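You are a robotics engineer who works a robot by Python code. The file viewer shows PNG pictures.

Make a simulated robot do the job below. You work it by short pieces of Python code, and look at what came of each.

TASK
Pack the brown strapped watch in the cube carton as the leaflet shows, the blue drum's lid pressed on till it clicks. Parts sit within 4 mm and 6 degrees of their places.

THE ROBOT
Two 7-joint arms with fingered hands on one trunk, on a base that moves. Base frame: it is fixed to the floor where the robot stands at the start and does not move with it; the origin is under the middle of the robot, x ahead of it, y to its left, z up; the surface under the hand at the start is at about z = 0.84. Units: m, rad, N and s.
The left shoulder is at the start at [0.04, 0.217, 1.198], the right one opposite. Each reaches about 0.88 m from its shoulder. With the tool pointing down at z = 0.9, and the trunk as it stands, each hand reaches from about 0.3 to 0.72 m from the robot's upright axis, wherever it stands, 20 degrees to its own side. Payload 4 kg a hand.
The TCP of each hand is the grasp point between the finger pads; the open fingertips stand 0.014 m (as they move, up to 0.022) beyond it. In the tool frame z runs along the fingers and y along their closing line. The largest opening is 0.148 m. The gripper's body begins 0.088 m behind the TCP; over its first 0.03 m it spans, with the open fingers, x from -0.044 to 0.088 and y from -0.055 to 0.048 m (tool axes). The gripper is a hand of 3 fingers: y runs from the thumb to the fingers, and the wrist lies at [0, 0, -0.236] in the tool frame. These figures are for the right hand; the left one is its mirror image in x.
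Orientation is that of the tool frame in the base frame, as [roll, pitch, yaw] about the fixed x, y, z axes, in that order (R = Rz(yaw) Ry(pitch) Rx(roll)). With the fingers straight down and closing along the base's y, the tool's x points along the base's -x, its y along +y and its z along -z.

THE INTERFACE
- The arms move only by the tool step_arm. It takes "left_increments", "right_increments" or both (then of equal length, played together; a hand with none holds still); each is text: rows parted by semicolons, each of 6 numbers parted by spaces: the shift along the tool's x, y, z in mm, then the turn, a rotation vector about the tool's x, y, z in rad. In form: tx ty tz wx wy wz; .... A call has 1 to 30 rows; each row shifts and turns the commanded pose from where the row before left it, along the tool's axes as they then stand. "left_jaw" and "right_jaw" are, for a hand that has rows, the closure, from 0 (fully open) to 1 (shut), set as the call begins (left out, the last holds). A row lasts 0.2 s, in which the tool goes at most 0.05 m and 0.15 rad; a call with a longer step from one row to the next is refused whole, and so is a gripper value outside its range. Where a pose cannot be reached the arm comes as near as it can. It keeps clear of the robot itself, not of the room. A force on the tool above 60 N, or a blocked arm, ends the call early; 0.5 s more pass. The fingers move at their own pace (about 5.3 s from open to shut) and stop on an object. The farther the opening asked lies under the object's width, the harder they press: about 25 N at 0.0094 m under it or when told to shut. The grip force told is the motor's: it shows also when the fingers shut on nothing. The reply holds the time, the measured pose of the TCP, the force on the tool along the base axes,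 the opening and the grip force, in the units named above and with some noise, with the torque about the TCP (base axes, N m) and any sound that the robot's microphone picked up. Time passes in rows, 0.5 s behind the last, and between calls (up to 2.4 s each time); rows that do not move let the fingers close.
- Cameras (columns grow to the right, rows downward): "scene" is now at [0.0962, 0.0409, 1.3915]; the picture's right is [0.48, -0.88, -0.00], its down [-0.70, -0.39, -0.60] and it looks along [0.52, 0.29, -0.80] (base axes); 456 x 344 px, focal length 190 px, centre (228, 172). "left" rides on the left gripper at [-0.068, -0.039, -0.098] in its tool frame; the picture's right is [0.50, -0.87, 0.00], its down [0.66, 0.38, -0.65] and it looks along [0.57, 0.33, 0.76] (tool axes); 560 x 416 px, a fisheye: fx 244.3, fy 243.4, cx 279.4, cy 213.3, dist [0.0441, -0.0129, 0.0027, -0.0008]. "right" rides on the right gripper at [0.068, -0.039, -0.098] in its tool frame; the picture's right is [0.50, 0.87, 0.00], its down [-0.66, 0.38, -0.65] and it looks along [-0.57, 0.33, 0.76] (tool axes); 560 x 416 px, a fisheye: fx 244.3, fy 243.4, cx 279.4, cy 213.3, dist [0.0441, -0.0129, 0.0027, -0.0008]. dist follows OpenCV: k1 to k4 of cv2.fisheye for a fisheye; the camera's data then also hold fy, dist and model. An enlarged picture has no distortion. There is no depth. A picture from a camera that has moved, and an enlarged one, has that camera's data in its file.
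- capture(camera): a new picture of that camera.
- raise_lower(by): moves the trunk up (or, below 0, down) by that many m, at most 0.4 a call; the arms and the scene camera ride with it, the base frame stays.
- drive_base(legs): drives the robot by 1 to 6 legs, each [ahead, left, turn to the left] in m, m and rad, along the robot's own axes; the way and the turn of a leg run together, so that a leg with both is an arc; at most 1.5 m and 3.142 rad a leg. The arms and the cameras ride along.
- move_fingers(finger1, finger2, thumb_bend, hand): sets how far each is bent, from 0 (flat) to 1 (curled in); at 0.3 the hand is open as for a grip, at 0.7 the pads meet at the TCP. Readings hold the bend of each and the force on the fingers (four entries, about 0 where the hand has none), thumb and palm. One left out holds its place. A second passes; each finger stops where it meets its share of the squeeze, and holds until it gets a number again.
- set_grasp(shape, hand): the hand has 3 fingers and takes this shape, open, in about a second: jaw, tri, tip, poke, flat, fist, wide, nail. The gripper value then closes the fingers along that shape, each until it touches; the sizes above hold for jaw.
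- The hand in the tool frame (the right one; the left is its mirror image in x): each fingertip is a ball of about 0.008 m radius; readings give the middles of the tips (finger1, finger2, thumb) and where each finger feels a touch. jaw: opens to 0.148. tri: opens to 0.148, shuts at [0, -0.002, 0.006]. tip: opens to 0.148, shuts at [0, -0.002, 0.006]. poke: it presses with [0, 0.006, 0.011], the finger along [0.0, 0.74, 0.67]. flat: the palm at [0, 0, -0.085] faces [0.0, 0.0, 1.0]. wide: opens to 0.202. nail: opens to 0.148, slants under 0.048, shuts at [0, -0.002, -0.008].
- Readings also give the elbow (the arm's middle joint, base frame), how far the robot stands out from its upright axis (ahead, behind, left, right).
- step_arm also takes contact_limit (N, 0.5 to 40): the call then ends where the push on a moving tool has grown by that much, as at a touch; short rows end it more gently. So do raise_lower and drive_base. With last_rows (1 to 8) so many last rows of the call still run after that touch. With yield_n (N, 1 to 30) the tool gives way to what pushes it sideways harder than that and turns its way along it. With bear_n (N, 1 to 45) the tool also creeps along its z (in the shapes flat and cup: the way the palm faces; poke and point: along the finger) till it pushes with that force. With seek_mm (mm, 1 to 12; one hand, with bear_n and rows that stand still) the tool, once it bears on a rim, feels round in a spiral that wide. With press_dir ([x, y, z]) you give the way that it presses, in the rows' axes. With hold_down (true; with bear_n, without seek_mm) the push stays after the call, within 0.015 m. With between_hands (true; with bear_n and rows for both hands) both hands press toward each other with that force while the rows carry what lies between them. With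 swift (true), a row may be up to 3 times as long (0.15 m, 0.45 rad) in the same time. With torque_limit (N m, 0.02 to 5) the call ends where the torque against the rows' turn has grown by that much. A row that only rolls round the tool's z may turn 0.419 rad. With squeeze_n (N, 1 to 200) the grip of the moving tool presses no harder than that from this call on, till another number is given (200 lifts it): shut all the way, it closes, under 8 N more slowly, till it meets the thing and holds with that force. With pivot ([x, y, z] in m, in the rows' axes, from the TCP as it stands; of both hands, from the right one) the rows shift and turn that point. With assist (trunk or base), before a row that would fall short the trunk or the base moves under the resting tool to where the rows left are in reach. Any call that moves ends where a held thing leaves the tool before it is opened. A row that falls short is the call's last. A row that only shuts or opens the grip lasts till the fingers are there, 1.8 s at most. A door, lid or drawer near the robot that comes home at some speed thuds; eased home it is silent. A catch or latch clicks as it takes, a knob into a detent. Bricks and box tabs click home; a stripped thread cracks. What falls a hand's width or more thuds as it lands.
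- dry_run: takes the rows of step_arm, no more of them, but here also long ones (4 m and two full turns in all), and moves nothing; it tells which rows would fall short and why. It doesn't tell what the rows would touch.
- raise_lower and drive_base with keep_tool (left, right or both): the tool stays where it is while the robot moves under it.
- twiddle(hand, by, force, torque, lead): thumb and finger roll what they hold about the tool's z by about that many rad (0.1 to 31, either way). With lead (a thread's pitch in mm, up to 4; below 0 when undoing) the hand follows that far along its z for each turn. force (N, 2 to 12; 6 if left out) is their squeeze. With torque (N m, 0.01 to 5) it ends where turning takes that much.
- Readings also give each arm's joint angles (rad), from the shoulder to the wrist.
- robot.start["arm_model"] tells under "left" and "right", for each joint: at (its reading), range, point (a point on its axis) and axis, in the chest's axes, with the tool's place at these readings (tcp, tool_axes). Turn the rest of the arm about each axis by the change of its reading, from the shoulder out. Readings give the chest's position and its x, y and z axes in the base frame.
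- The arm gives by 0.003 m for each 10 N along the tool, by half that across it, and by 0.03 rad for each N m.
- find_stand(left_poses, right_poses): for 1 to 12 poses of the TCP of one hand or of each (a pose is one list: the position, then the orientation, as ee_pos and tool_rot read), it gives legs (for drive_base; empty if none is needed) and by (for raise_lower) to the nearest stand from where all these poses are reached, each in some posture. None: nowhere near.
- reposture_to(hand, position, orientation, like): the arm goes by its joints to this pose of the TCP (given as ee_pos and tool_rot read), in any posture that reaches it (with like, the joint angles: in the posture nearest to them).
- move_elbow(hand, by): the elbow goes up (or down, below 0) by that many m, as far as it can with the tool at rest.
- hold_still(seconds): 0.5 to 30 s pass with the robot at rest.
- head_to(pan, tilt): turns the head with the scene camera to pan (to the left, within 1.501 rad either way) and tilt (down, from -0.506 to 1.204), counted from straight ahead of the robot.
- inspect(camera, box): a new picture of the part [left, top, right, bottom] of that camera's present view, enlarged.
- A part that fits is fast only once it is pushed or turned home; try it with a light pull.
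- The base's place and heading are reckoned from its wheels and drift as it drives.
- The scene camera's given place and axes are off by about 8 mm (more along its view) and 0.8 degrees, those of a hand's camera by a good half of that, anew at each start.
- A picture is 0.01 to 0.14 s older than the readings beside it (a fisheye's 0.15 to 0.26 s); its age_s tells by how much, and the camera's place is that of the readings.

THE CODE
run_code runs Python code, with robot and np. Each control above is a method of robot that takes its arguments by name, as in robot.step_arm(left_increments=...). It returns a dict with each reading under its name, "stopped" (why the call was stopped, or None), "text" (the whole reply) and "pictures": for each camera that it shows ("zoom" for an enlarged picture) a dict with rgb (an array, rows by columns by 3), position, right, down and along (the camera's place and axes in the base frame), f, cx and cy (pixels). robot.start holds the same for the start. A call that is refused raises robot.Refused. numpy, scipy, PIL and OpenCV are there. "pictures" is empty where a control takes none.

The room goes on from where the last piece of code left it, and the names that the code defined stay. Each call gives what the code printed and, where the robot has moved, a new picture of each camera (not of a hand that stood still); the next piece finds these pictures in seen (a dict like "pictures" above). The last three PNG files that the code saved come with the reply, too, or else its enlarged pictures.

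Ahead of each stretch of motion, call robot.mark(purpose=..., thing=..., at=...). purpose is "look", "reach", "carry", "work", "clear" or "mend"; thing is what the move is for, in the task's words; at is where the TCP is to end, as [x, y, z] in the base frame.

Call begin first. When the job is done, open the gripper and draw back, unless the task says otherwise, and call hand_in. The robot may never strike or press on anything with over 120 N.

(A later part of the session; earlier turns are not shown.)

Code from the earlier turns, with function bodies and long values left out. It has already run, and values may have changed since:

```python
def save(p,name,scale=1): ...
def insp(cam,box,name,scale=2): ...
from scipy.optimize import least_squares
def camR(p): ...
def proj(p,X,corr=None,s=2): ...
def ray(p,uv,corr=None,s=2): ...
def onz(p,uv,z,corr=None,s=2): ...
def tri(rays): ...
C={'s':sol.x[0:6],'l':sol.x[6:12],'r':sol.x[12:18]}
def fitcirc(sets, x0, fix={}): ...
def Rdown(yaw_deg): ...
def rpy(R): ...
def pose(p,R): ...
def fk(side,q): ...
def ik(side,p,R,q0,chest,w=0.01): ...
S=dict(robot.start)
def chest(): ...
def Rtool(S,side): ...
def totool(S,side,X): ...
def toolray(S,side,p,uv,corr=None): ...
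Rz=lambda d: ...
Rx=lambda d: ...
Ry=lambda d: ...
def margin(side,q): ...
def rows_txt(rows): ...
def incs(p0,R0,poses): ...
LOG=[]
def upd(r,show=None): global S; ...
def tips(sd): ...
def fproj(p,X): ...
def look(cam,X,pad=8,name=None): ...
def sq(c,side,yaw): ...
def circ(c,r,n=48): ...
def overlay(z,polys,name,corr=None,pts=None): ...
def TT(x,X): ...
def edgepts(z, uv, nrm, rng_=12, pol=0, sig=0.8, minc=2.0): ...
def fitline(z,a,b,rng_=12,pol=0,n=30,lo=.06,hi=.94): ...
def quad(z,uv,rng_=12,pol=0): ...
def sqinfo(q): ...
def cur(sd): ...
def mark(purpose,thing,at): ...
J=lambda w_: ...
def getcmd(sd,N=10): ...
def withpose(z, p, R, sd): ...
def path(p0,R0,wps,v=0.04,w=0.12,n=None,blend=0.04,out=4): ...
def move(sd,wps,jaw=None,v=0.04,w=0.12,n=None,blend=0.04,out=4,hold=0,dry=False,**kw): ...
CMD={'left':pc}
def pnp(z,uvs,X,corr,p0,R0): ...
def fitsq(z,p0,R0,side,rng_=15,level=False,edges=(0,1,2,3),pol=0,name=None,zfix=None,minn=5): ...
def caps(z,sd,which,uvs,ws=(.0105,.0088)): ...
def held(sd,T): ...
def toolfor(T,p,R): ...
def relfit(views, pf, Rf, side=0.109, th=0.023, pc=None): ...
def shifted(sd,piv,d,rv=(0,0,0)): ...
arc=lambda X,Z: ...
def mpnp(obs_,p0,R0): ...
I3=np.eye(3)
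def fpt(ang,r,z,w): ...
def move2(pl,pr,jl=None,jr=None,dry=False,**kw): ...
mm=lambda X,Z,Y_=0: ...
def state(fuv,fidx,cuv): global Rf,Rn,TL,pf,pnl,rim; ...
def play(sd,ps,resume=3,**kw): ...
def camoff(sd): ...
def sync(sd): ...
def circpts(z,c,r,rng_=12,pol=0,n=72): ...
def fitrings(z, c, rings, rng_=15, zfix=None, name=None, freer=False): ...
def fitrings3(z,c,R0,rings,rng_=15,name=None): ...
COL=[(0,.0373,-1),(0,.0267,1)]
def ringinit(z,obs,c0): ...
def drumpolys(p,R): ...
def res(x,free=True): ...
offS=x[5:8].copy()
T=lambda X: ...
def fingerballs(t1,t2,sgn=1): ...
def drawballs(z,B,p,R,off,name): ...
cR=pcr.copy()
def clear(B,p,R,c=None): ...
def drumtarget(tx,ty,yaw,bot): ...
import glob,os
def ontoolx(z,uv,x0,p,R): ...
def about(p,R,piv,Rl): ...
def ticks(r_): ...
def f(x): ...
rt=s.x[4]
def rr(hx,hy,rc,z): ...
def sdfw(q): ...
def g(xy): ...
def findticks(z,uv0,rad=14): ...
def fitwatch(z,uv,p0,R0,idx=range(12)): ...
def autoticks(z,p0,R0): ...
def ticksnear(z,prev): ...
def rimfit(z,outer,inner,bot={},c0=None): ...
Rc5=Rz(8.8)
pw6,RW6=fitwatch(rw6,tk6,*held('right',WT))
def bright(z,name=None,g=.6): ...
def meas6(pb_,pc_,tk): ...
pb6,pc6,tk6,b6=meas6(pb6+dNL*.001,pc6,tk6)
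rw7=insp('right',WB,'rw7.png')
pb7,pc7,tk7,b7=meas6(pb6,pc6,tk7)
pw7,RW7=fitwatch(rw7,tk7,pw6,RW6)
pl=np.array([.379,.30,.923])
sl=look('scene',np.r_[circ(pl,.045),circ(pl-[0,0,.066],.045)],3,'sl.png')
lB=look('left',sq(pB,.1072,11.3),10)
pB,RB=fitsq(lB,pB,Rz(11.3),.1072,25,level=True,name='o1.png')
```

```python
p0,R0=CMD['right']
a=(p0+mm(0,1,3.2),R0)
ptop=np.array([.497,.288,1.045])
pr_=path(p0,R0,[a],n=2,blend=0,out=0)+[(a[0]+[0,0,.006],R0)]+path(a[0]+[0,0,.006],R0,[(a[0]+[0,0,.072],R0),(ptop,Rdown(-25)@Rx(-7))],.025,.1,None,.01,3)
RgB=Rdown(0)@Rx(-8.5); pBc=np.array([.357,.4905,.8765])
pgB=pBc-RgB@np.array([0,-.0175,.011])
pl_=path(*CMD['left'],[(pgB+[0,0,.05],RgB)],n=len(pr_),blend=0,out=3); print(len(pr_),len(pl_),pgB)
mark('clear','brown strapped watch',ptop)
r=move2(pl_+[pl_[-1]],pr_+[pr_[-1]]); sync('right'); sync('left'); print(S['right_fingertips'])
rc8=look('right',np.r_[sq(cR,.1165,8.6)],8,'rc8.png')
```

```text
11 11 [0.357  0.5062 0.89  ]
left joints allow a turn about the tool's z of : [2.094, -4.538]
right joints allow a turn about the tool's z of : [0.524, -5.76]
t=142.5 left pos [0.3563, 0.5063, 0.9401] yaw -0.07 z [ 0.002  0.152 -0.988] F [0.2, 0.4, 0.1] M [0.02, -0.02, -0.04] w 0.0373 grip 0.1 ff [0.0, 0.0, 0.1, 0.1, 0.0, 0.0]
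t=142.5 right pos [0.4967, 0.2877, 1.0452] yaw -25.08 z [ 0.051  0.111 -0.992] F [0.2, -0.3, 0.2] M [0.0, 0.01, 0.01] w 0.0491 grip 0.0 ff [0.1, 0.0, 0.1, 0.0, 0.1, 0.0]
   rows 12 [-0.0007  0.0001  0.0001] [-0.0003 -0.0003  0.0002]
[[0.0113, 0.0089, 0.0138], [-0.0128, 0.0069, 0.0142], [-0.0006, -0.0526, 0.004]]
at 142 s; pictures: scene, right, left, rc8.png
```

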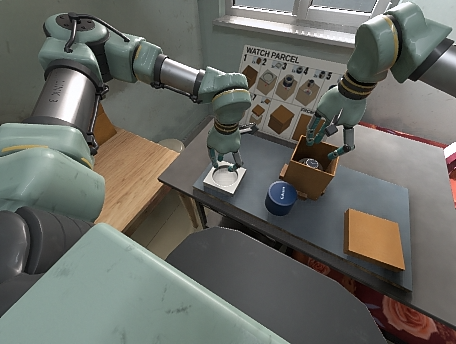

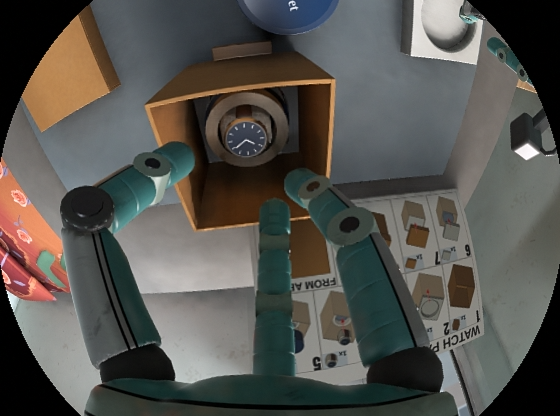

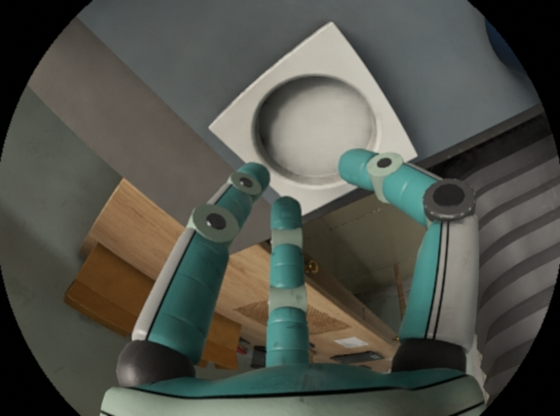

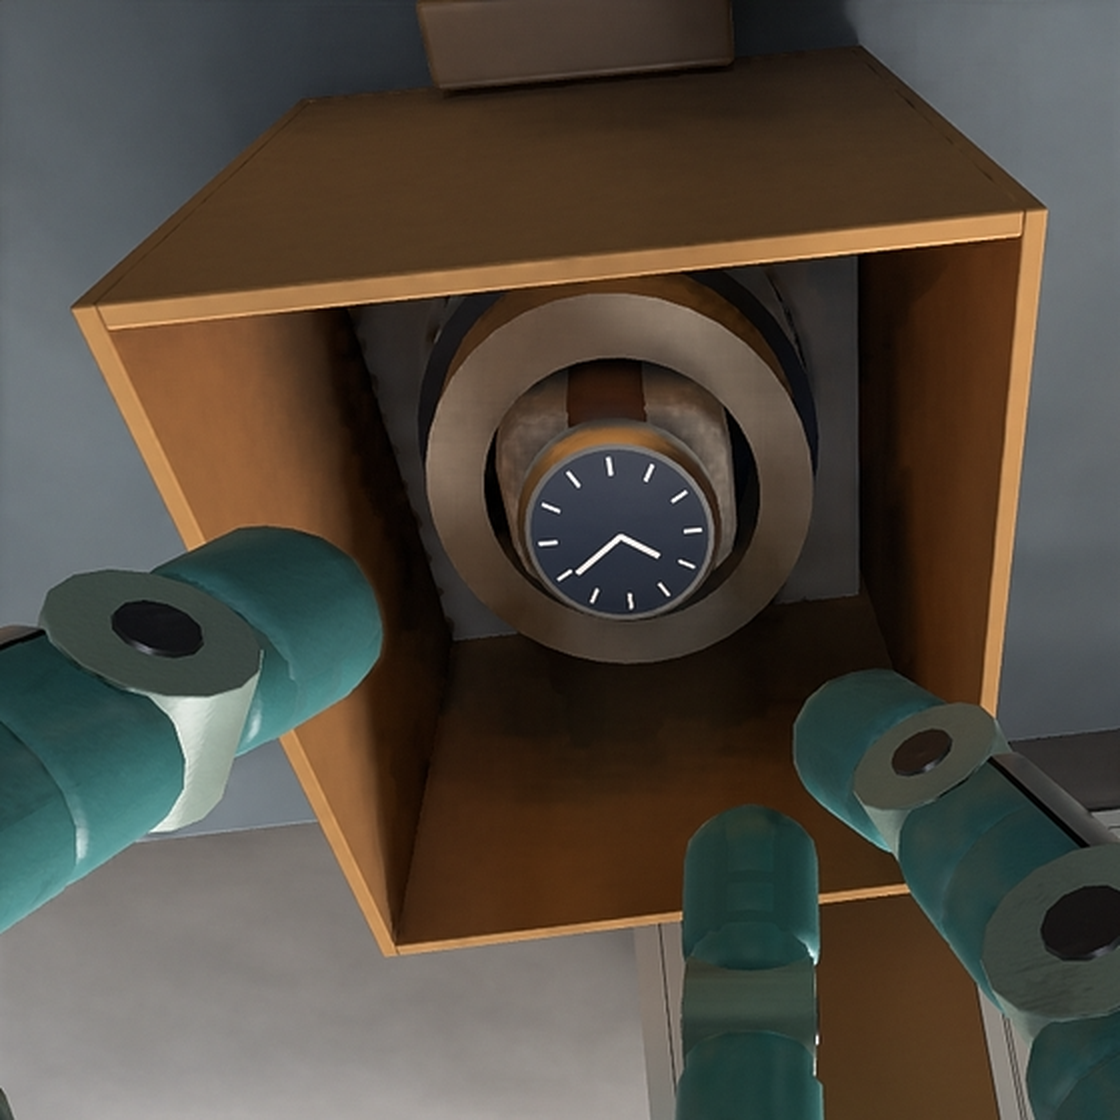

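```python
mark('reach','blue drum lid',[.378,.337,.925])
r=upd(robot.move_fingers(thumb_bend=0.2,hand='right'),'right'); sync('right'); print(S['right_fingertips'])
rc8=look('right',np.r_[sq(cR,.1165,8.6)],8)
pc8,Rc8=fitsq(rc8,pc6,Rc5,.1107,12,level=True,name='o1.png')
b8=look('right',np.r_[circ(pb6,.04),circ(pb6+[0,0,.02],.02)],2)
pb8,Rb8=fitrings3(bright(b8),pb6,I3,COL,25,'o2.png'); print('drum',(pb8-pc8)@Rc8*1000)
g=pb8+mm(-2.6,20,.5); tk8=ticksnear(b8,proj(b8,ticks(rt)@Rz(8).T+g,C['r'])); pw8,RW8=fitwatch(b8,tk8,g,Rz(8)); print('watch',(pw8-pb8)@Rc8*1000,(pw8-pc8)@Rc8*1000)
rl=insp('right',[225,0,350,50],'rl.png'); rl['cam']='r'
```

```text
left_mean force : [-0.07, -0.05, -0.09]
right_mean force : [0.18, -0.27, 0.08]
t=143.8 right pos [0.497, 0.2867, 1.044] yaw -25.08 z [ 0.051  0.111 -0.992] F [0.5, 0.3, -0.4] M [-0.01, 0.05, -0.03] w 0.0742 grip 0.0 ff [0.0, 0.1, 0.1, 0.0, 0.1, 0.0]
[[0.0113, 0.0089, 0.0138], [-0.0128, 0.0069, 0.0142], [0.0001, -0.0789, 0.0052]]
sq [0.5067 0.275  0.9942] rpy [0.   0.   8.77] rms 0.29 [(0, 40), (1, 39), (3, 32)]
rings3 [0.5099 0.2736 0.9349] axis [-0.005   0.0008  1.    ] tilt 0.3 inl 143 / 143
drum [  2.9639  -1.8663 -59.284 ]
watch [0.5067 0.2727 0.9561] axis [ 0.0003 -0.0116  0.9999] tilt 0.7 yaw 7.8 rms 0.23
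watch [-3.3802 -0.3649 21.2638] [ -0.4163  -2.2312 -38.0202]
at 144 s; pictures: scene, right, o1.png, o2.png, rl.png
```

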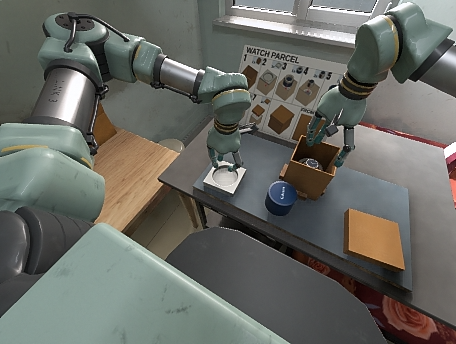

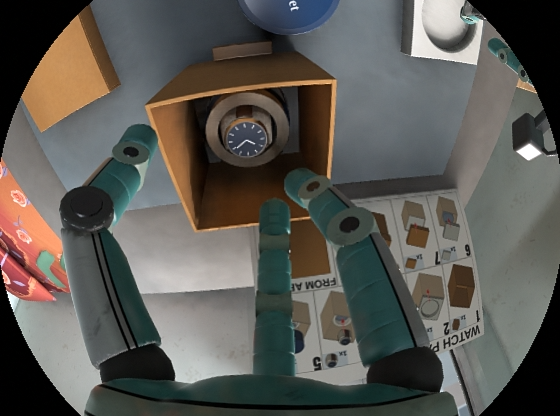

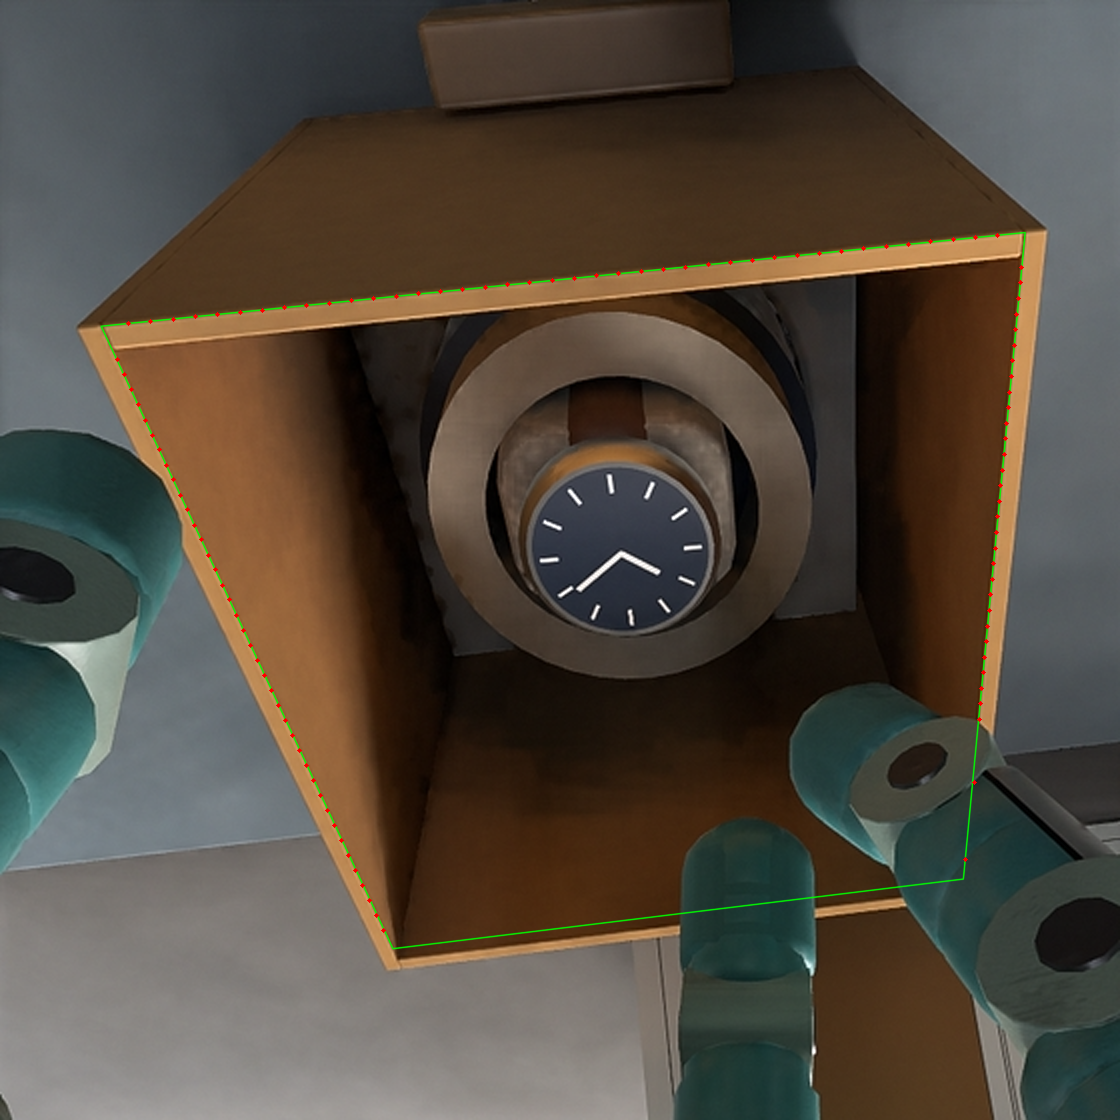

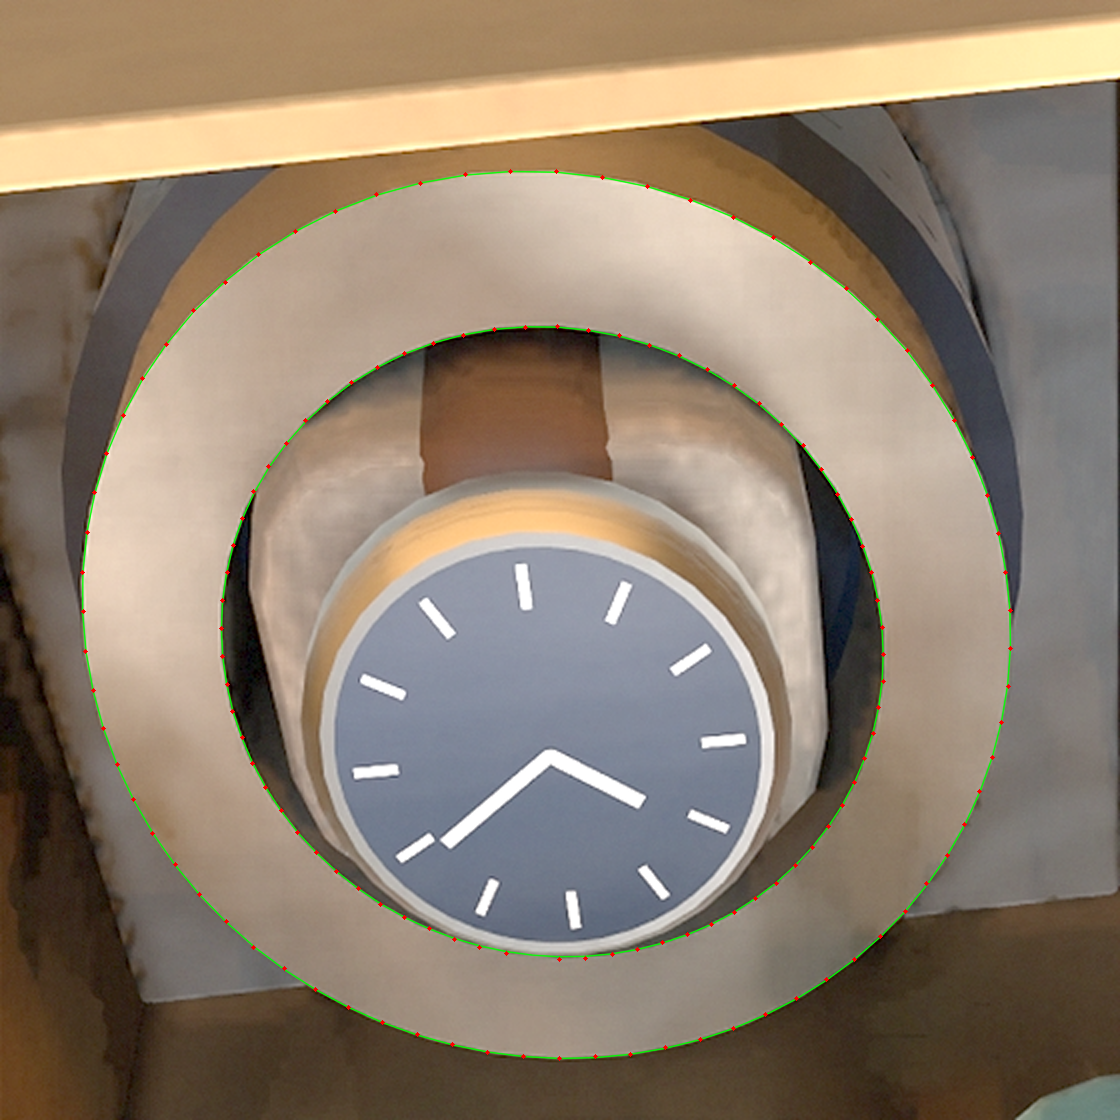

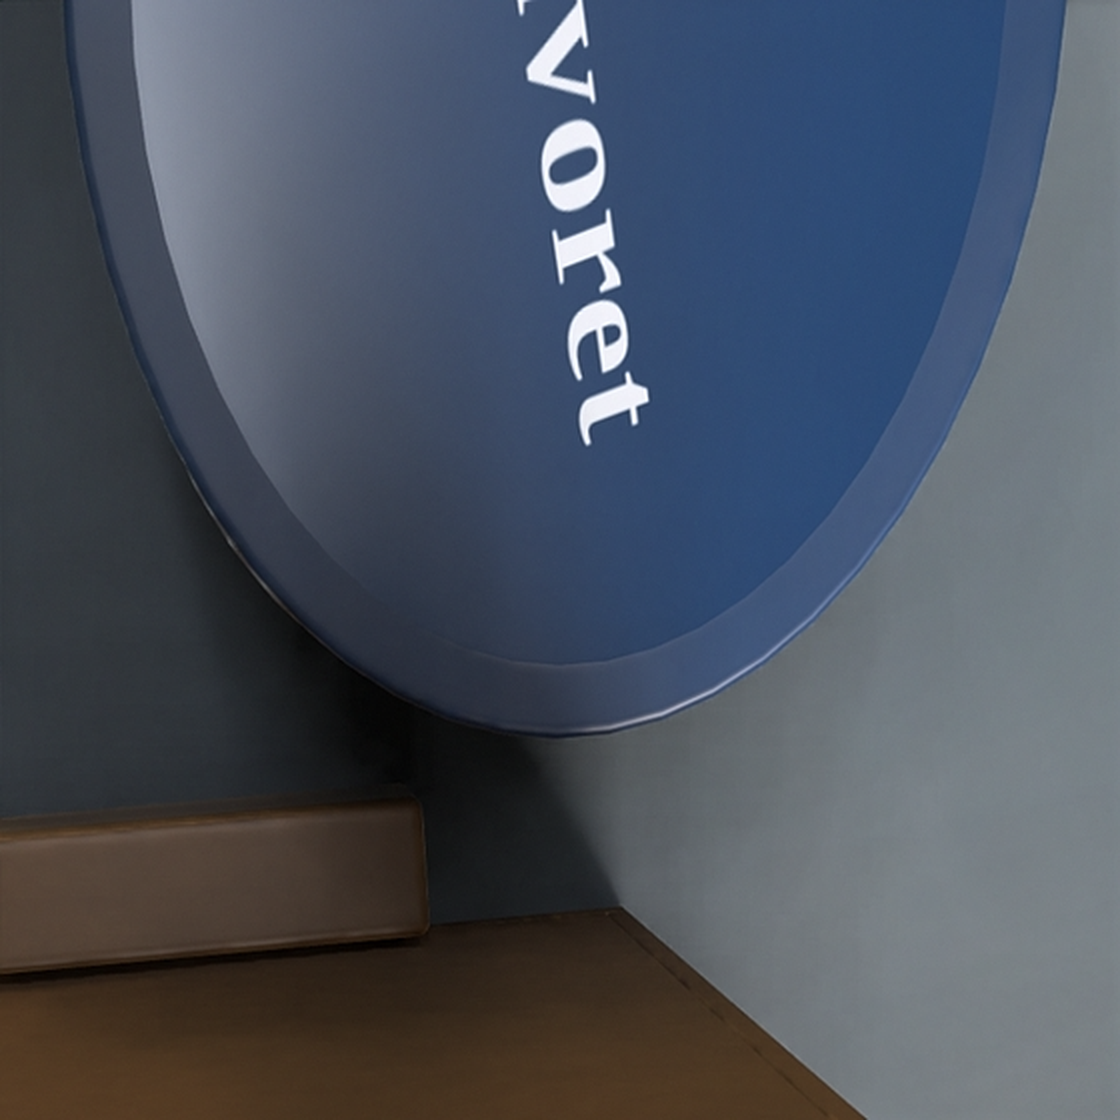

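```python
print(S['right_bend'],r['text'][:300])
pc8,Rc8=rimfit(rc8,dict(NL=(1047,230),NR=(79,329),FR=(388,969)),dict(NL=(1021,258),NR=(114,349),FR=(399,957)),dict(NL=(857,68),NR=(306,119)))
pc8,Rc8=fitsq(rc8,pc8,Rc8,.1107,5,level=True); print('drum',(pb8-pc8)@Rc8*1000,'watch',(pw8-pc8)@Rc8*1000)
# lid: letter t's foot in both views, and label ring
Xt=tri([ray(rl,(590,443),C['r']),(ray(sl,(468,208),C['s'])[0]-offS,ray(sl,(468,208),C['s'])[1])]); 
ol=[(133,50),(165,240),(218,385),(300,525),(400,620),(560,665),(700,630),(830,510),(930,330),(1000,60)]
os_=[(435,133),(271,265),(500,469),(668,325),(330,165),(350,415),(620,430)]
def f(x):
    return np.r_[[np.hypot(*(onz(rl,u,x[2],C['r'])-x[:3])[:2])-x[3] for u in ol],[np.hypot(*(onz(sl,u,x[2]+offS[2],C['s'])-offS-x[:3])[:2])-x[3] for u in os_]]*1000
s=least_squares(f,np.r_[pl,.036]); print(s.x,np.round(s.fun,1)); plR=s.x[:3]; rlab=s.x[3]
print([np.hypot(*(onz(rl,u,plR[2]-.0007,C['r'])-plR)[:2]) for u in[(66,30),(190,482),(560,738),(925,465),(1062,30)]])
```

```text
[0.63, 0.63, 0.36] clock: 143.8
left_ee_pos: [0.3563, 0.5064, 0.9404]
left_tool_rot: [2.989, 0.004, 3.14]
left_contact_force: [-1.1, 0.2, -0.1]
left_mean force: [-0.07, -0.05, -0.09]
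left_moment: [0.0, 0.0, -0.02]
left_width: 0.0373
left_grip_force: 0.0
left_shape: fingers
left_bend: [0.61, 0.62, 0.43]
left_finger for
rim [0.5098 0.2754 0.9935 8.7664] [-0.7  0.6 -0.5 -0.3 -0.3 -0.8 -0.6  1.6  1.5  3.1 -1.  -0.3  2.1 -4.7 -0.2 -3. ]
sq [0.5093 0.2754 0.9944] rpy [0.   0.   8.78] rms 0.82 [(0, 40), (1, 40), (2, 27), (3, 30)]
drum [  0.3573  -1.8896 -59.4679] watch [ -3.023   -2.2538 -38.2041]
[0.3831 0.299  0.9255 0.0356] [-0.3 -0.3 -0.4 -0.1  0.1  0.   0.4  0.2  0.1  0.4 -0.2 -0.2  0.2  0.5 -0.5 -0.2  0.4]
[np.float64(0.040422319759048586), np.float64(0.04099102301058043), np.float64(0.040966608625165685), np.float64(0.04078278664200629), np.float64(0.04119755623195489)]
at 144 s; pictures: none, as the robot has not moved
```

```python
for sd in('left','right'):
    last=None
    for L in LOG:
        d=dict(l.split(': ',1) for l in L.splitlines() if ': ' in l)
        k=(d.get(sd+'_shape'),d.get(sd+'_bend'))
        if k!=last: print(sd,d.get('clock'),*k,d.get(sd+'_fingertips'),d.get(sd+'_finger forces'))
        last=k
```

```text
left 4.7 jaw [0.3, 0.3, 0.3] [[-0.0711, 0.0411, 0.0059], [0.0712, 0.041, 0.006], [-0.0003, -0.082, 0.0065]] [0.1, 0.0, 0.0, 0.0, 0.0, 0.0]
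left 11.6 flat [0.59, 0.59, 0.76] [[-0.0168, 0.0143, 0.0154], [0.0182, 0.0104, 0.0151], [0.0, 0.0308, -0.0073]] [0.1, 0.0, 0.0, 0.0, 0.1, 0.0]
left 13.2 flat [0.61, 0.6, 0.77] [[-0.0135, 0.0118, 0.0146], [0.0147, 0.0083, 0.0144], [0.0003, 0.0337, -0.0116]] [0.0, 0.1, 0.0, 0.0, 0.1, 0.0]
left None None None None None
left 14.6 fingers [0.5, 0.49, 0.31] [[-0.0353, 0.021, 0.0125], [0.0378, 0.0224, 0.0129], [-0.0003, -0.0085, 0.0099]] [0.0, 0.0, 0.1, 0.0, 0.1, 0.1]
left 15.1 fingers [0.56, 0.54, 0.65] [[-0.0281, 0.0156, 0.0077], [0.032, 0.0177, 0.0101], [-0.0003, -0.0258, 0.0112]] [0.1, 0.0, 0.0, 0.1, 0.1, 0.0]
left 16.5 fingers [0.17, 0.15, 0.31] [[-0.0835, 0.0488, -0.004], [0.086, 0.0491, -0.0057], [-0.0005, -0.0886, 0.0017]] [0.1, 0.0, 0.0, 0.0, 0.1, 0.1]
left 17.4 jaw [0.29, 0.29, 0.17] [[-0.0728, 0.0409, 0.0047], [0.0722, 0.0403, 0.0061], [-0.0004, -0.0825, 0.0057]] [0.0, 0.0, 0.0, 0.0, 0.0, 0.0]
left 23.1 jaw [0.61, 0.61, 0.6] [[-0.0225, 0.0129, 0.006], [0.0224, 0.013, 0.0055], [0.0007, -0.0263, 0.0057]] [0.1, 0.0, 0.0, 0.0, 0.0, 0.0]
left 24.1 flat [0.6, 0.6, 0.79] [[-0.014, 0.0128, 0.0148], [0.0167, 0.0088, 0.0149], [-0.0005, 0.0298, -0.0069]] [0.0, 0.0, 0.1, 0.0, 0.0, 0.0]
left 26.1 flat [0.6, 0.61, 0.79] [[-0.0133, 0.0134, 0.0148], [0.0147, 0.0084, 0.0145], [-0.0001, 0.0325, -0.011]] [0.1, 0.0, 0.1, 0.0, 0.0, 0.0]
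left 27.5 fingers [0.6, 0.61, 0.31] [[-0.0133, 0.0134, 0.0148], [0.0147, 0.0084, 0.0145], [0.0002, -0.0065, 0.0083]] [0.1, 0.0, 0.0, 0.0, 0.0, 0.0]
left 30.7 fingers [0.6, 0.61, 0.43] [[-0.0133, 0.0134, 0.0148], [0.0147, 0.0084, 0.0145], [-0.0002, -0.0415, 0.0052]] [0.1, 1.3, 0.0, 0.0, 0.0, 0.1]
left 31.8 fingers [0.62, 0.62, 0.4] [[-0.0109, 0.0106, 0.0132], [0.0143, 0.0062, 0.014], [-0.0001, -0.0568, 0.0032]] [2.0, 2.1, 0.0, 0.0, 4.4, 0.0]
left 33.2 fingers [0.62, 0.61, 0.4] [[-0.0109, 0.0092, 0.0138], [0.0133, 0.0057, 0.0154], [0.0005, -0.0584, 0.0051]] [2.5, 1.4, 0.0, 0.0, 3.6, 0.0]
left 40.0 fingers [0.61, 0.6, 0.43] [[-0.0114, 0.0119, 0.0152], [0.015, 0.0067, 0.0149], [-0.0005, -0.06, 0.0065]] [0.3, 0.0, 0.0, 0.0, 0.1, 0.1]
left 53.5 fingers [0.63, 0.6, 0.42] [[-0.0082, 0.0089, 0.0138], [0.015, 0.0067, 0.0149], [-0.0004, -0.0586, 0.0055]] [3.3, 0.0, 0.1, 0.1, 0.0, 0.1]
left 55.9 fingers [0.62, 0.6, 0.43] [[-0.0114, 0.0108, 0.0139], [0.015, 0.0067, 0.0149], [0.0, -0.0604, 0.0059]] [1.1, 1.1, 0.0, 0.0, 0.0, 0.0]
left 58.3 fingers [0.62, 0.6, 0.4] [[-0.012, 0.0098, 0.0136], [0.0162, 0.0081, 0.0156], [-0.0001, -0.0464, 0.0051]] [1.0, 2.3, 0.0, 0.0, 0.0, 0.0]
left 60.5 fingers [0.61, 0.6, 0.42] [[-0.0114, 0.0118, 0.014], [0.0154, 0.0073, 0.0152], [-0.0001, -0.0436, 0.0048]] [1.4, 0.3, 0.0, 0.0, 0.1, 0.1]
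left 75.9 fingers [0.64, 0.63, 0.4] [[-0.0108, 0.0039, 0.0129], [0.0131, 0.0026, 0.0145], [0.0001, -0.063, 0.0051]] [4.7, 3.0, 0.0, 0.0, 7.3, 0.0]
left 78.3 fingers [0.64, 0.63, 0.42] [[-0.0108, 0.0039, 0.0129], [0.0131, 0.0026, 0.0145], [0.0001, -0.063, 0.0051]] [4.7, 3.0, 0.1, 0.0, 7.2, 0.0]
left 90.2 fingers [0.63, 0.62, 0.52] [[-0.0125, 0.008, 0.0142], [0.014, 0.0076, 0.0153], [-0.0007, -0.0391, 0.0053]] [1.9, 0.0, 0.0, 0.0, 0.0, 0.0]
left 91.4 fingers [0.61, 0.62, 0.52] [[-0.0128, 0.0112, 0.0146], [0.014, 0.0076, 0.0153], [0.0003, -0.0374, 0.0048]] [0.0, 0.0, 0.1, 0.0, 0.1, 0.1]
left 92.3 fingers [0.61, 0.62, 0.43] [[-0.0128, 0.0112, 0.0146], [0.014, 0.0076, 0.0153], [0.0003, -0.0374, 0.0048]] [0.0, 0.0, 0.0, 0.1, 0.1, 0.0]
right 4.7 jaw [0.3, 0.3, 0.3] [[0.071, 0.0412, 0.006], [-0.0711, 0.0413, 0.0061], [-0.0003, -0.082, 0.0058]] [0.1, 0.1, 0.0, 0.1, 0.0, 0.0]
right None None None None None
right 14.6 jaw [0.3, 0.3, 0.3] [[0.071, 0.0412, 0.006], [-0.0711, 0.0413, 0.0061], [-0.0003, -0.082, 0.0058]] [0.0, 0.0, 0.0, 0.0, 0.1, 0.0]
right 49.0 jaw [0.3, 0.29, 0.3] [[0.071, 0.0412, 0.006], [-0.0721, 0.0415, 0.0063], [-0.0003, -0.082, 0.0058]] [0.0, 0.6, 0.0, 0.0, 0.0, 0.0]
right 55.9 jaw [0.3, 0.3, 0.3] [[0.071, 0.0412, 0.006], [-0.0705, 0.0416, 0.0062], [-0.0003, -0.082, 0.0058]] [0.0, 1.8, 0.0, 0.0, 0.0, 0.0]
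right 58.3 jaw [0.3, 0.29, 0.3] [[0.071, 0.0412, 0.006], [-0.0714, 0.0416, 0.0065], [-0.0003, -0.082, 0.0058]] [0.0, 2.3, 0.0, 0.1, 0.1, 0.0]
right 60.5 jaw [0.3, 0.3, 0.3] [[0.071, 0.0412, 0.006], [-0.0714, 0.0416, 0.0065], [-0.0003, -0.082, 0.0058]] [0.0, 1.4, 0.0, 0.1, 0.0, 0.0]
right 92.3 flat [0.59, 0.59, 0.77] [[0.0151, 0.0133, 0.0152], [-0.0186, 0.0088, 0.0149], [-0.0002, 0.0294, -0.0072]] [0.0, 0.0, 0.0, 0.0, 0.0, 0.1]
right 96.0 flat [0.61, 0.61, 0.8] [[0.0136, 0.0132, 0.0142], [-0.0161, 0.0072, 0.0136], [0.0002, 0.0343, -0.0113]] [0.0, 0.0, 0.1, 0.0, 0.1, 0.0]
right 97.4 fingers [0.61, 0.61, 0.76] [[0.0136, 0.0132, 0.0142], [-0.0161, 0.0072, 0.0136], [0.0, -0.0064, 0.0071]] [0.1, 0.0, 0.0, 0.0, 0.0, 0.0]
right 100.2 fingers [0.61, 0.61, 0.57] [[0.0136, 0.0132, 0.0142], [-0.0161, 0.0072, 0.0136], [-0.0005, -0.03, 0.005]] [0.0, 0.1, 0.0, 0.0, 0.0, 0.0]
right 102.4 fingers [0.6, 0.59, 0.73] [[0.014, 0.0155, 0.0149], [-0.0175, 0.0114, 0.015], [-0.0003, -0.0037, 0.0045]] [2.2, 2.1, 0.0, 0.1, 4.5, 0.1]
right 103.9 fingers [0.59, 0.59, 0.7] [[0.014, 0.0155, 0.0149], [-0.0171, 0.0114, 0.0148], [-0.0009, -0.0039, 0.0018]] [1.6, 1.9, 0.0, 0.0, 3.4, 0.0]
right 108.3 fingers [0.6, 0.6, 0.7] [[0.0147, 0.0143, 0.015], [-0.0168, 0.01, 0.0143], [-0.0002, -0.0068, 0.0062]] [1.0, 1.2, 0.0, 0.1, 2.0, 0.1]
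right 109.3 fingers [0.59, 0.58, 0.8] [[0.0152, 0.0163, 0.0146], [-0.019, 0.014, 0.0152], [0.0002, -0.0015, 0.0025]] [2.2, 3.3, 0.0, 0.0, 6.5, 0.0]
right 112.1 fingers [0.59, 0.58, 0.79] [[0.0152, 0.0163, 0.0146], [-0.019, 0.014, 0.0152], [-0.0001, -0.0004, 0.0019]] [2.3, 3.2, 0.0, 0.1, 6.5, 0.0]
right 116.2 fingers [0.59, 0.58, 0.8] [[0.0152, 0.0163, 0.0146], [-0.019, 0.014, 0.0152], [-0.0001, -0.0004, 0.0019]] [2.6, 3.5, 0.1, 0.1, 6.7, 0.0]
right 117.1 fingers [0.6, 0.6, 0.62] [[0.0146, 0.0136, 0.0159], [-0.0167, 0.0108, 0.0144], [0.0005, -0.0286, 0.0084]] [1.0, 1.8, 0.0, 0.1, 0.0, 0.0]
right 118.3 fingers [0.61, 0.61, 0.62] [[0.0132, 0.0132, 0.0145], [-0.0149, 0.0085, 0.0145], [-0.001, -0.0271, 0.0078]] [0.0, 0.1, 0.0, 0.0, 0.1, 0.0]
right 123.8 fingers [0.61, 0.61, 0.44] [[0.0132, 0.0132, 0.0145], [-0.0149, 0.0085, 0.0145], [0.0002, -0.0594, 0.0048]] [0.1, 0.0, 0.0, 0.0, 0.0, 0.0]
right 126.9 fingers [0.59, 0.61, 0.42] [[0.0148, 0.0163, 0.015], [-0.0152, 0.0092, 0.0137], [0.0005, -0.0392, 0.0048]] [3.8, 1.6, 0.0, 0.0, 5.1, 0.0]
right 139.7 fingers [0.63, 0.62, 0.4] [[0.0104, 0.0102, 0.0135], [-0.0135, 0.0084, 0.014], [-0.0006, -0.0526, 0.004]] [0.3, 0.2, 0.0, 0.0, 0.0, 0.0]
right 142.5 fingers [0.63, 0.63, 0.4] [[0.0113, 0.0089, 0.0138], [-0.0128, 0.0069, 0.0142], [-0.0006, -0.0526, 0.004]] [0.1, 0.0, 0.1, 0.0, 0.1, 0.0]
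right 143.8 fingers [0.63, 0.63, 0.36] [[0.0113, 0.0089, 0.0138], [-0.0128, 0.0069, 0.0142], [0.0001, -0.0789, 0.0052]] [0.0, 0.1, 0.1, 0.0, 0.1, 0.0]
at 144 s; pictures: none, as the robot has not moved
```

```python
HB2=fingerballs([.0145,.0155,.0146],[-.0165,.0135,.015])
for tl in(6,8,10,12):
    Rp=Rdown(53.7)@Rx(-tl)
    ft=np.array([0,.0145,.0148]); # mid of finger tips
    pp=pb8+[0,0,-.02+.066-.007]+Rdown(53.7)[:,1]*.0464-Rp@ft
    print(tl,np.round(clear(HB2,pp,Rp,pc8)*1000))
Rgl=Rdown(15)@Rx(-10); hy=Rdown(15)[:,1]
ftf=np.array([-.0007,.008,.014])
pgl=plR+[0,0,-.007]+hy*.0475-Rgl@ftf; print(pgl)
p0,R0=CMD['right']
ps=move('right',[(np.r_[pgl[:2]*.85+p0[:2]*.15,1.04],Rdown(8)@Rx(-9)),(pgl+hy*.003+[0,0,.035],Rgl)],v=.035,w=.13,blend=.03,dry=True); print(np.array([q[0] for q in ps]))
```

```text
6 [ 3.  2.  1.  6. 17. 29. 39. 49. 59. 67.  5.  4.  2.  7. 18. 29. 39. 49. 59. 68.]
8 [ 3.  3.  1.  7. 18. 29. 39. 49. 58. 67.  5.  4.  3.  7. 18. 30. 39. 49. 59. 67.]
10 [ 3.  3.  2.  7. 18. 30. 39. 49. 58. 67.  5.  4.  3.  8. 18. 30. 39. 49. 59. 67.]
12 [ 3.  3.  2.  7. 18. 30. 39. 49. 58. 67.  5.  5.  4.  8. 19. 30. 39. 49. 59. 67.]
[0.3728 0.3347 0.9309]
11 every row is in reach
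right fingertips at the last pose, as now bent (base frame): [[0.359, 0.346, 0.954], [0.383, 0.35, 0.952], [0.393, 0.263, 0.946]]
[[0.4889 0.291  1.0446]
 [0.4728 0.2971 1.0439]
 [0.4518 0.305  1.0429]
 [0.4308 0.3129 1.0419]
 [0.4098 0.3208 1.0408]
 [0.3929 0.3275 1.0311]
 [0.3827 0.3321 1.0068]
 [0.3774 0.3349 0.9865]
 [0.3741 0.3365 0.9741]
 [0.3725 0.3374 0.9678]
 [0.372  0.3376 0.9659]]
at 144 s; pictures: scene
```

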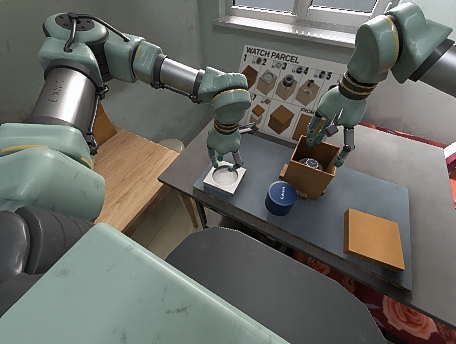

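```python
Rgl=Rdown(15)@Rx(-7); pgl=plR+[0,0,-.007]+hy*.0475-Rgl@ftf
mark('reach','blue drum lid',pgl)
r=move('right',[(np.r_[pgl[:2]*.88+p0[:2]*.12,1.04],Rdown(8)@Rx(-7)),(pgl+hy*.003+[0,0,.026],Rgl)],v=.035,w=.13,blend=.03,hold=2); sync('right'); print(S['right_fingertips'],S['right_bend'])
rl=look('right',np.r_[circ(plR,.045),circ(plR-[0,0,.066],.043)],4,'rl.png')
plR2,_=fitrings3(rl,plR,I3,[(0,rlab,0)],14,'o1.png')
```

```text
left_mean force : [0.25, -0.5, 0.26]
right_mean force : [0.06, 0.17, -0.11]
right joints allow a turn about the tool's z of : [0.873, -5.585]
t=146.5 right pos [0.3711, 0.3384, 0.956] yaw 14.98 z [-0.031  0.113 -0.993] F [0.0, -0.3, 1.0] M [0.02, 0.0, -0.02] w 0.0944 grip 0.1 ff [0.0, 0.0, 0.1, 0.0, 0.0, 0.0]
   rows 13 meas-target [-0.0007  0.0001 -0.0014]
[[0.0113, 0.0089, 0.0138], [-0.0128, 0.0069, 0.0142], [-0.0004, -0.0975, -0.0018]] [0.63, 0.63, 0.27]
rings3 [0.3808 0.299  0.9281] axis [-0.0809  0.0801  0.9935] tilt 6.5 inl 42 / 49
at 147 s; pictures: scene, right, rl.png, o1.png
```

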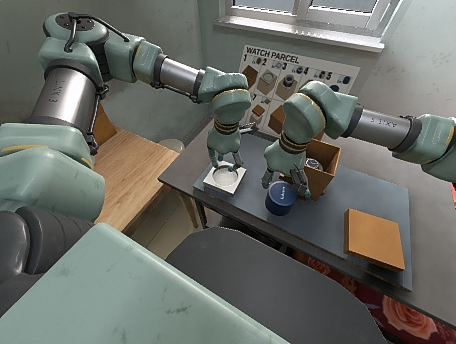

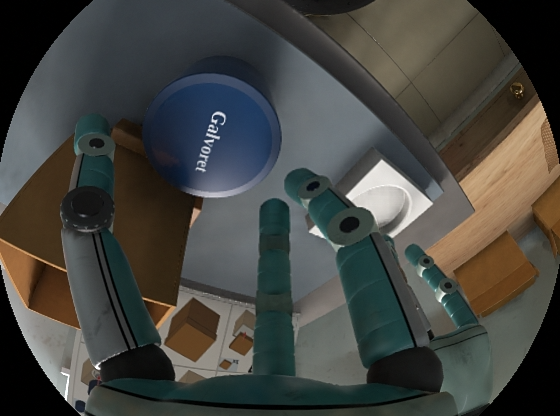

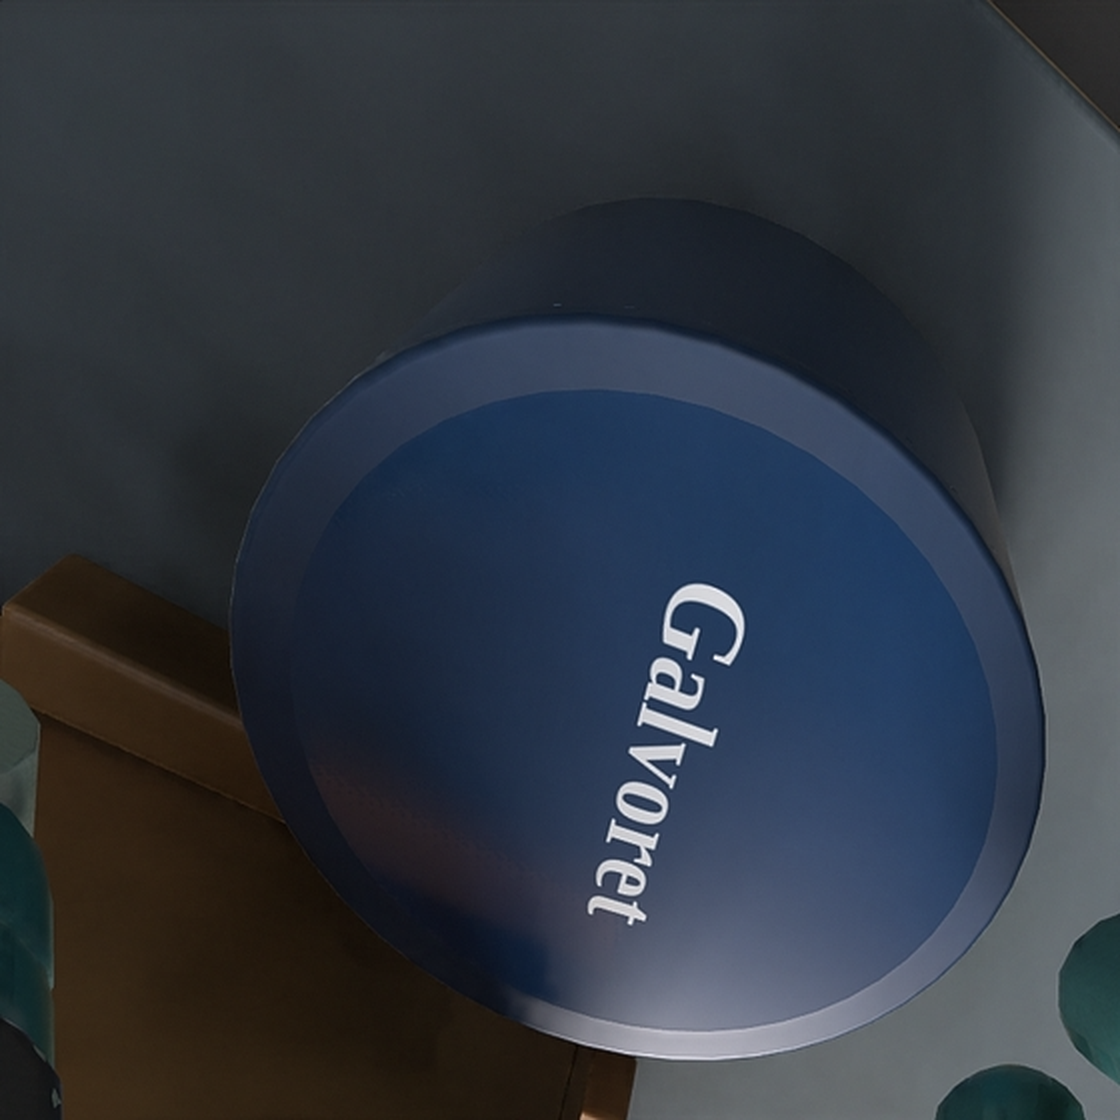

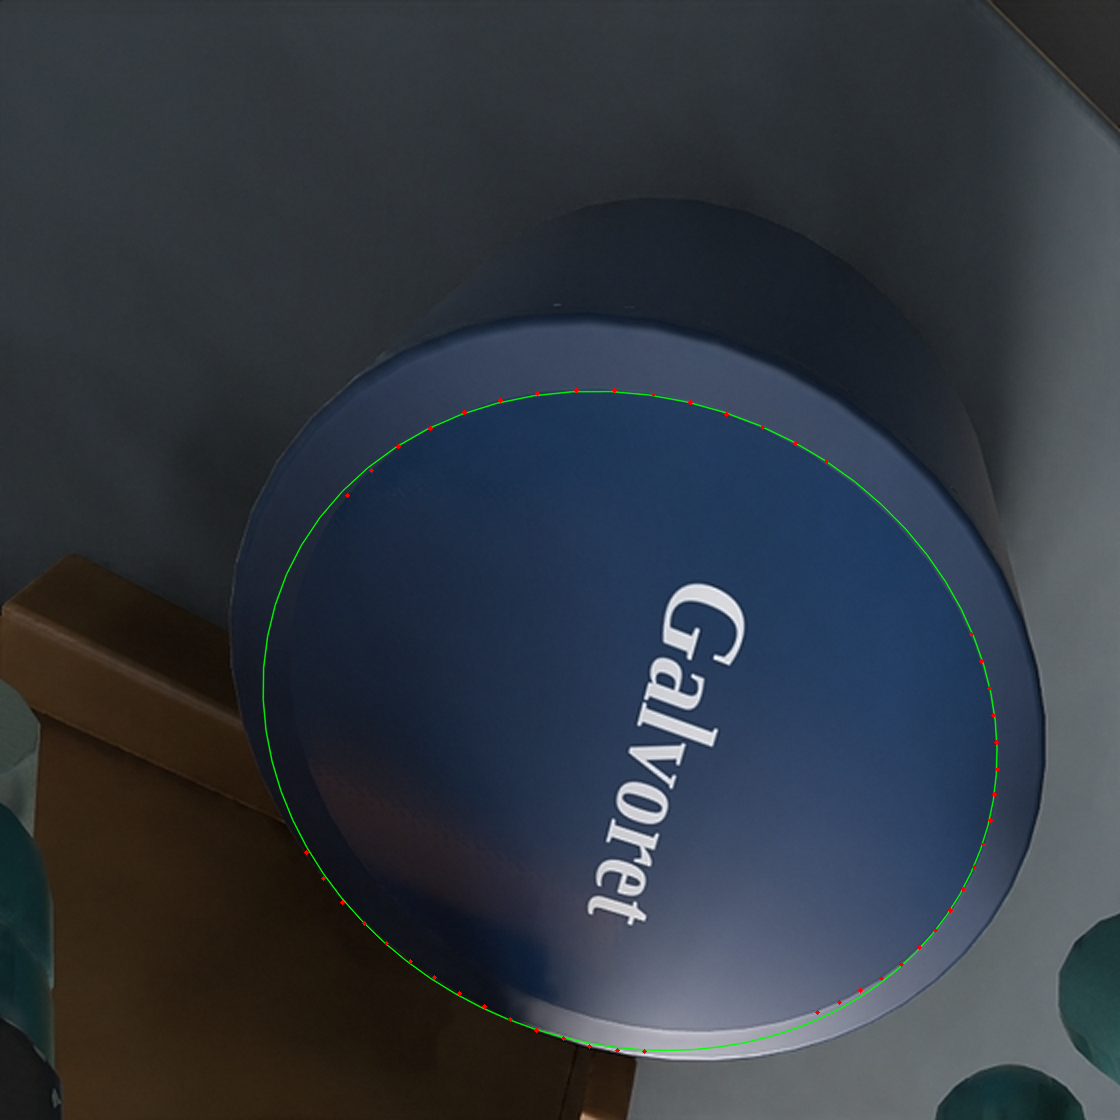

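```python
oT=[(580,313),(230,620),(1046,730),(700,1061),(400,955),(305,425),(900,438),(950,965)]; oL=[(590,390),(997,760),(705,1030),(348,495),(880,980)]; oB=[(660,198),(780,225),(860,275),(580,210)]
def f(x):
    g=lambda U,dz,r_:[np.hypot(*(onz(rl,u,x[2]+dz,C['r'])-x[:3])[:2])-r_ for u in U]
    return np.r_[g(oT,-.001,.0411),g(oL,0,x[3]),g(oB,-x[4],.0411)]*1000
s=least_squares(f,np.r_[plR,rlab,.066]); print(s.x,np.round(s.fun,1)); plR=s.x[:3]; rlab=s.x[3]; hl=s.x[4]
pgl=plR+[0,0,-.0075]+hy*.0475-Rgl@ftf; e=CMD['right'][0]-cur('right')[0]; print(pgl,e)
print([np.round([np.hypot(*(pgl+Rgl@t-plR)[:2]),(pgl+Rgl@t-plR)[2]],4) for t in np.array(S['right_fingertips'])])
```

```text
[0.3817 0.2994 0.9238 0.0356 0.0637] [-0.  -0.1  0.   0.2  0.2 -0.1  0.2 -0.4  0.   0.1 -0.2  0.   0.1  0.1  0.1 -0.1 -0.1]
[0.3712 0.3358 0.9292] [-0.0002 -0.0006  0.0013]
[array([ 0.0498, -0.0072]), array([ 0.048 , -0.0078]), array([ 0.0591, -0.0047])]
at 147 s; pictures: none, as the robot has not moved
```

```python
e=np.array([0,0,.001])
r=move('right',[(pgl+e+hy*.0035+[0,0,.002],Rgl),(pgl+e+hy*.0003,Rgl)],v=.012,blend=.002,out=3)
r=upd(robot.move_fingers(thumb_bend=0.305,hand='right'),'right'); sync('right'); print(S['right_fingertips'],S['right_bend'])
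sl2=look('scene',np.r_[circ(pl+[0,0,.03],.07),circ(pl-[0,0,.066],.05)],3,'sl.png')
```

```text
right joints allow a turn about the tool's z of : [0.873, -5.585]
t=148.2 right pos [0.3722, 0.3375, 0.9301] yaw 14.88 z [-0.029  0.114 -0.993] F [0.0, 0.5, -0.4] M [0.01, -0.01, -0.04] w 0.0944 grip 0.1 ff [0.0, 0.1, 0.0, 0.1, 0.0, 0.1]
   rows 6 meas-target [ 0.0011  0.0014 -0.0001]
left_mean force : [-0.05, -0.08, -0.21]
right_mean force : [0.04, 0.01, 0.33]
right_touch : [None, [-0.0103, 0.0009, 0.0128], [-0.0015, -0.079, -0.0009]]
t=149.7 right pos [0.372, 0.3365, 0.9307] yaw 14.87 z [-0.031  0.113 -0.993] F [-0.5, -0.6, 0.8] M [-0.01, 0.0, 0.02] w 0.0843 grip 0.8 ff [0.0, 0.6, 0.0, 0.0, 0.8, 0.0]
[[0.0113, 0.0089, 0.0138], [-0.0127, 0.0081, 0.0139], [-0.0002, -0.0888, 0.0023]] [0.63, 0.62, 0.31]
at 150 s; pictures: scene, right, sl.png
```

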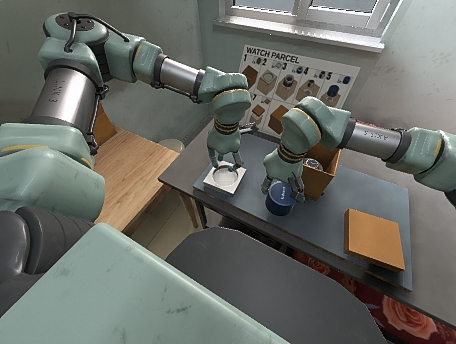

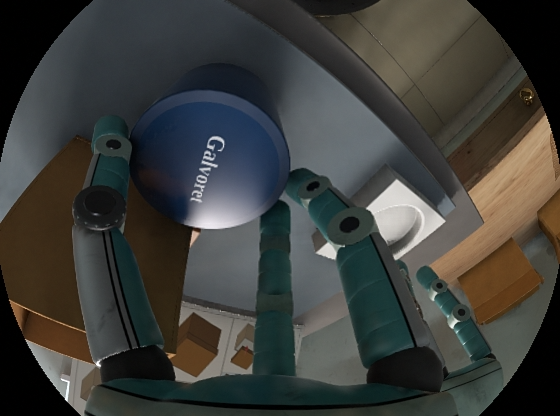

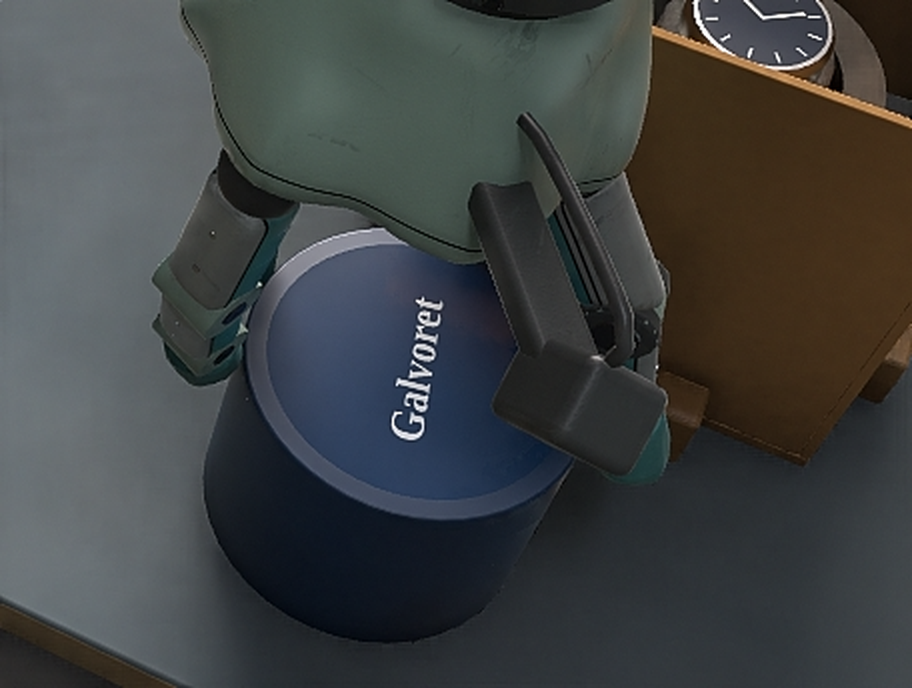

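```python
r=upd(robot.hold_still(seconds=0.6),'right'); sync('right'); print(S['right_fingertips'],S['right_bend'])
LB=[85,50,325,250]
rl3=insp('right',LB,'rl3.png'); rl3['cam']='r'
```

```text
left_mean force : [-0.08, 0.0, 0.12]
right_mean force : [0.15, -0.26, 0.54]
right_touch : [None, [-0.0115, 0.0013, 0.0129], [-0.0005, -0.0786, -0.0014]]
t=150.3 right pos [0.3719, 0.3365, 0.931] yaw 14.93 z [-0.03   0.111 -0.993] F [0.3, 0.4, 0.2] M [-0.05, 0.0, 0.01] w 0.0847 grip 0.4 ff [0.1, 0.6, 0.0, 0.0, 0.8, 0.0]
[[0.0113, 0.0089, 0.0138], [-0.0127, 0.0081, 0.0139], [0.0008, -0.0896, 0.0042]] [0.63, 0.62, 0.3]
at 150 s; pictures: scene, rl3.png
```

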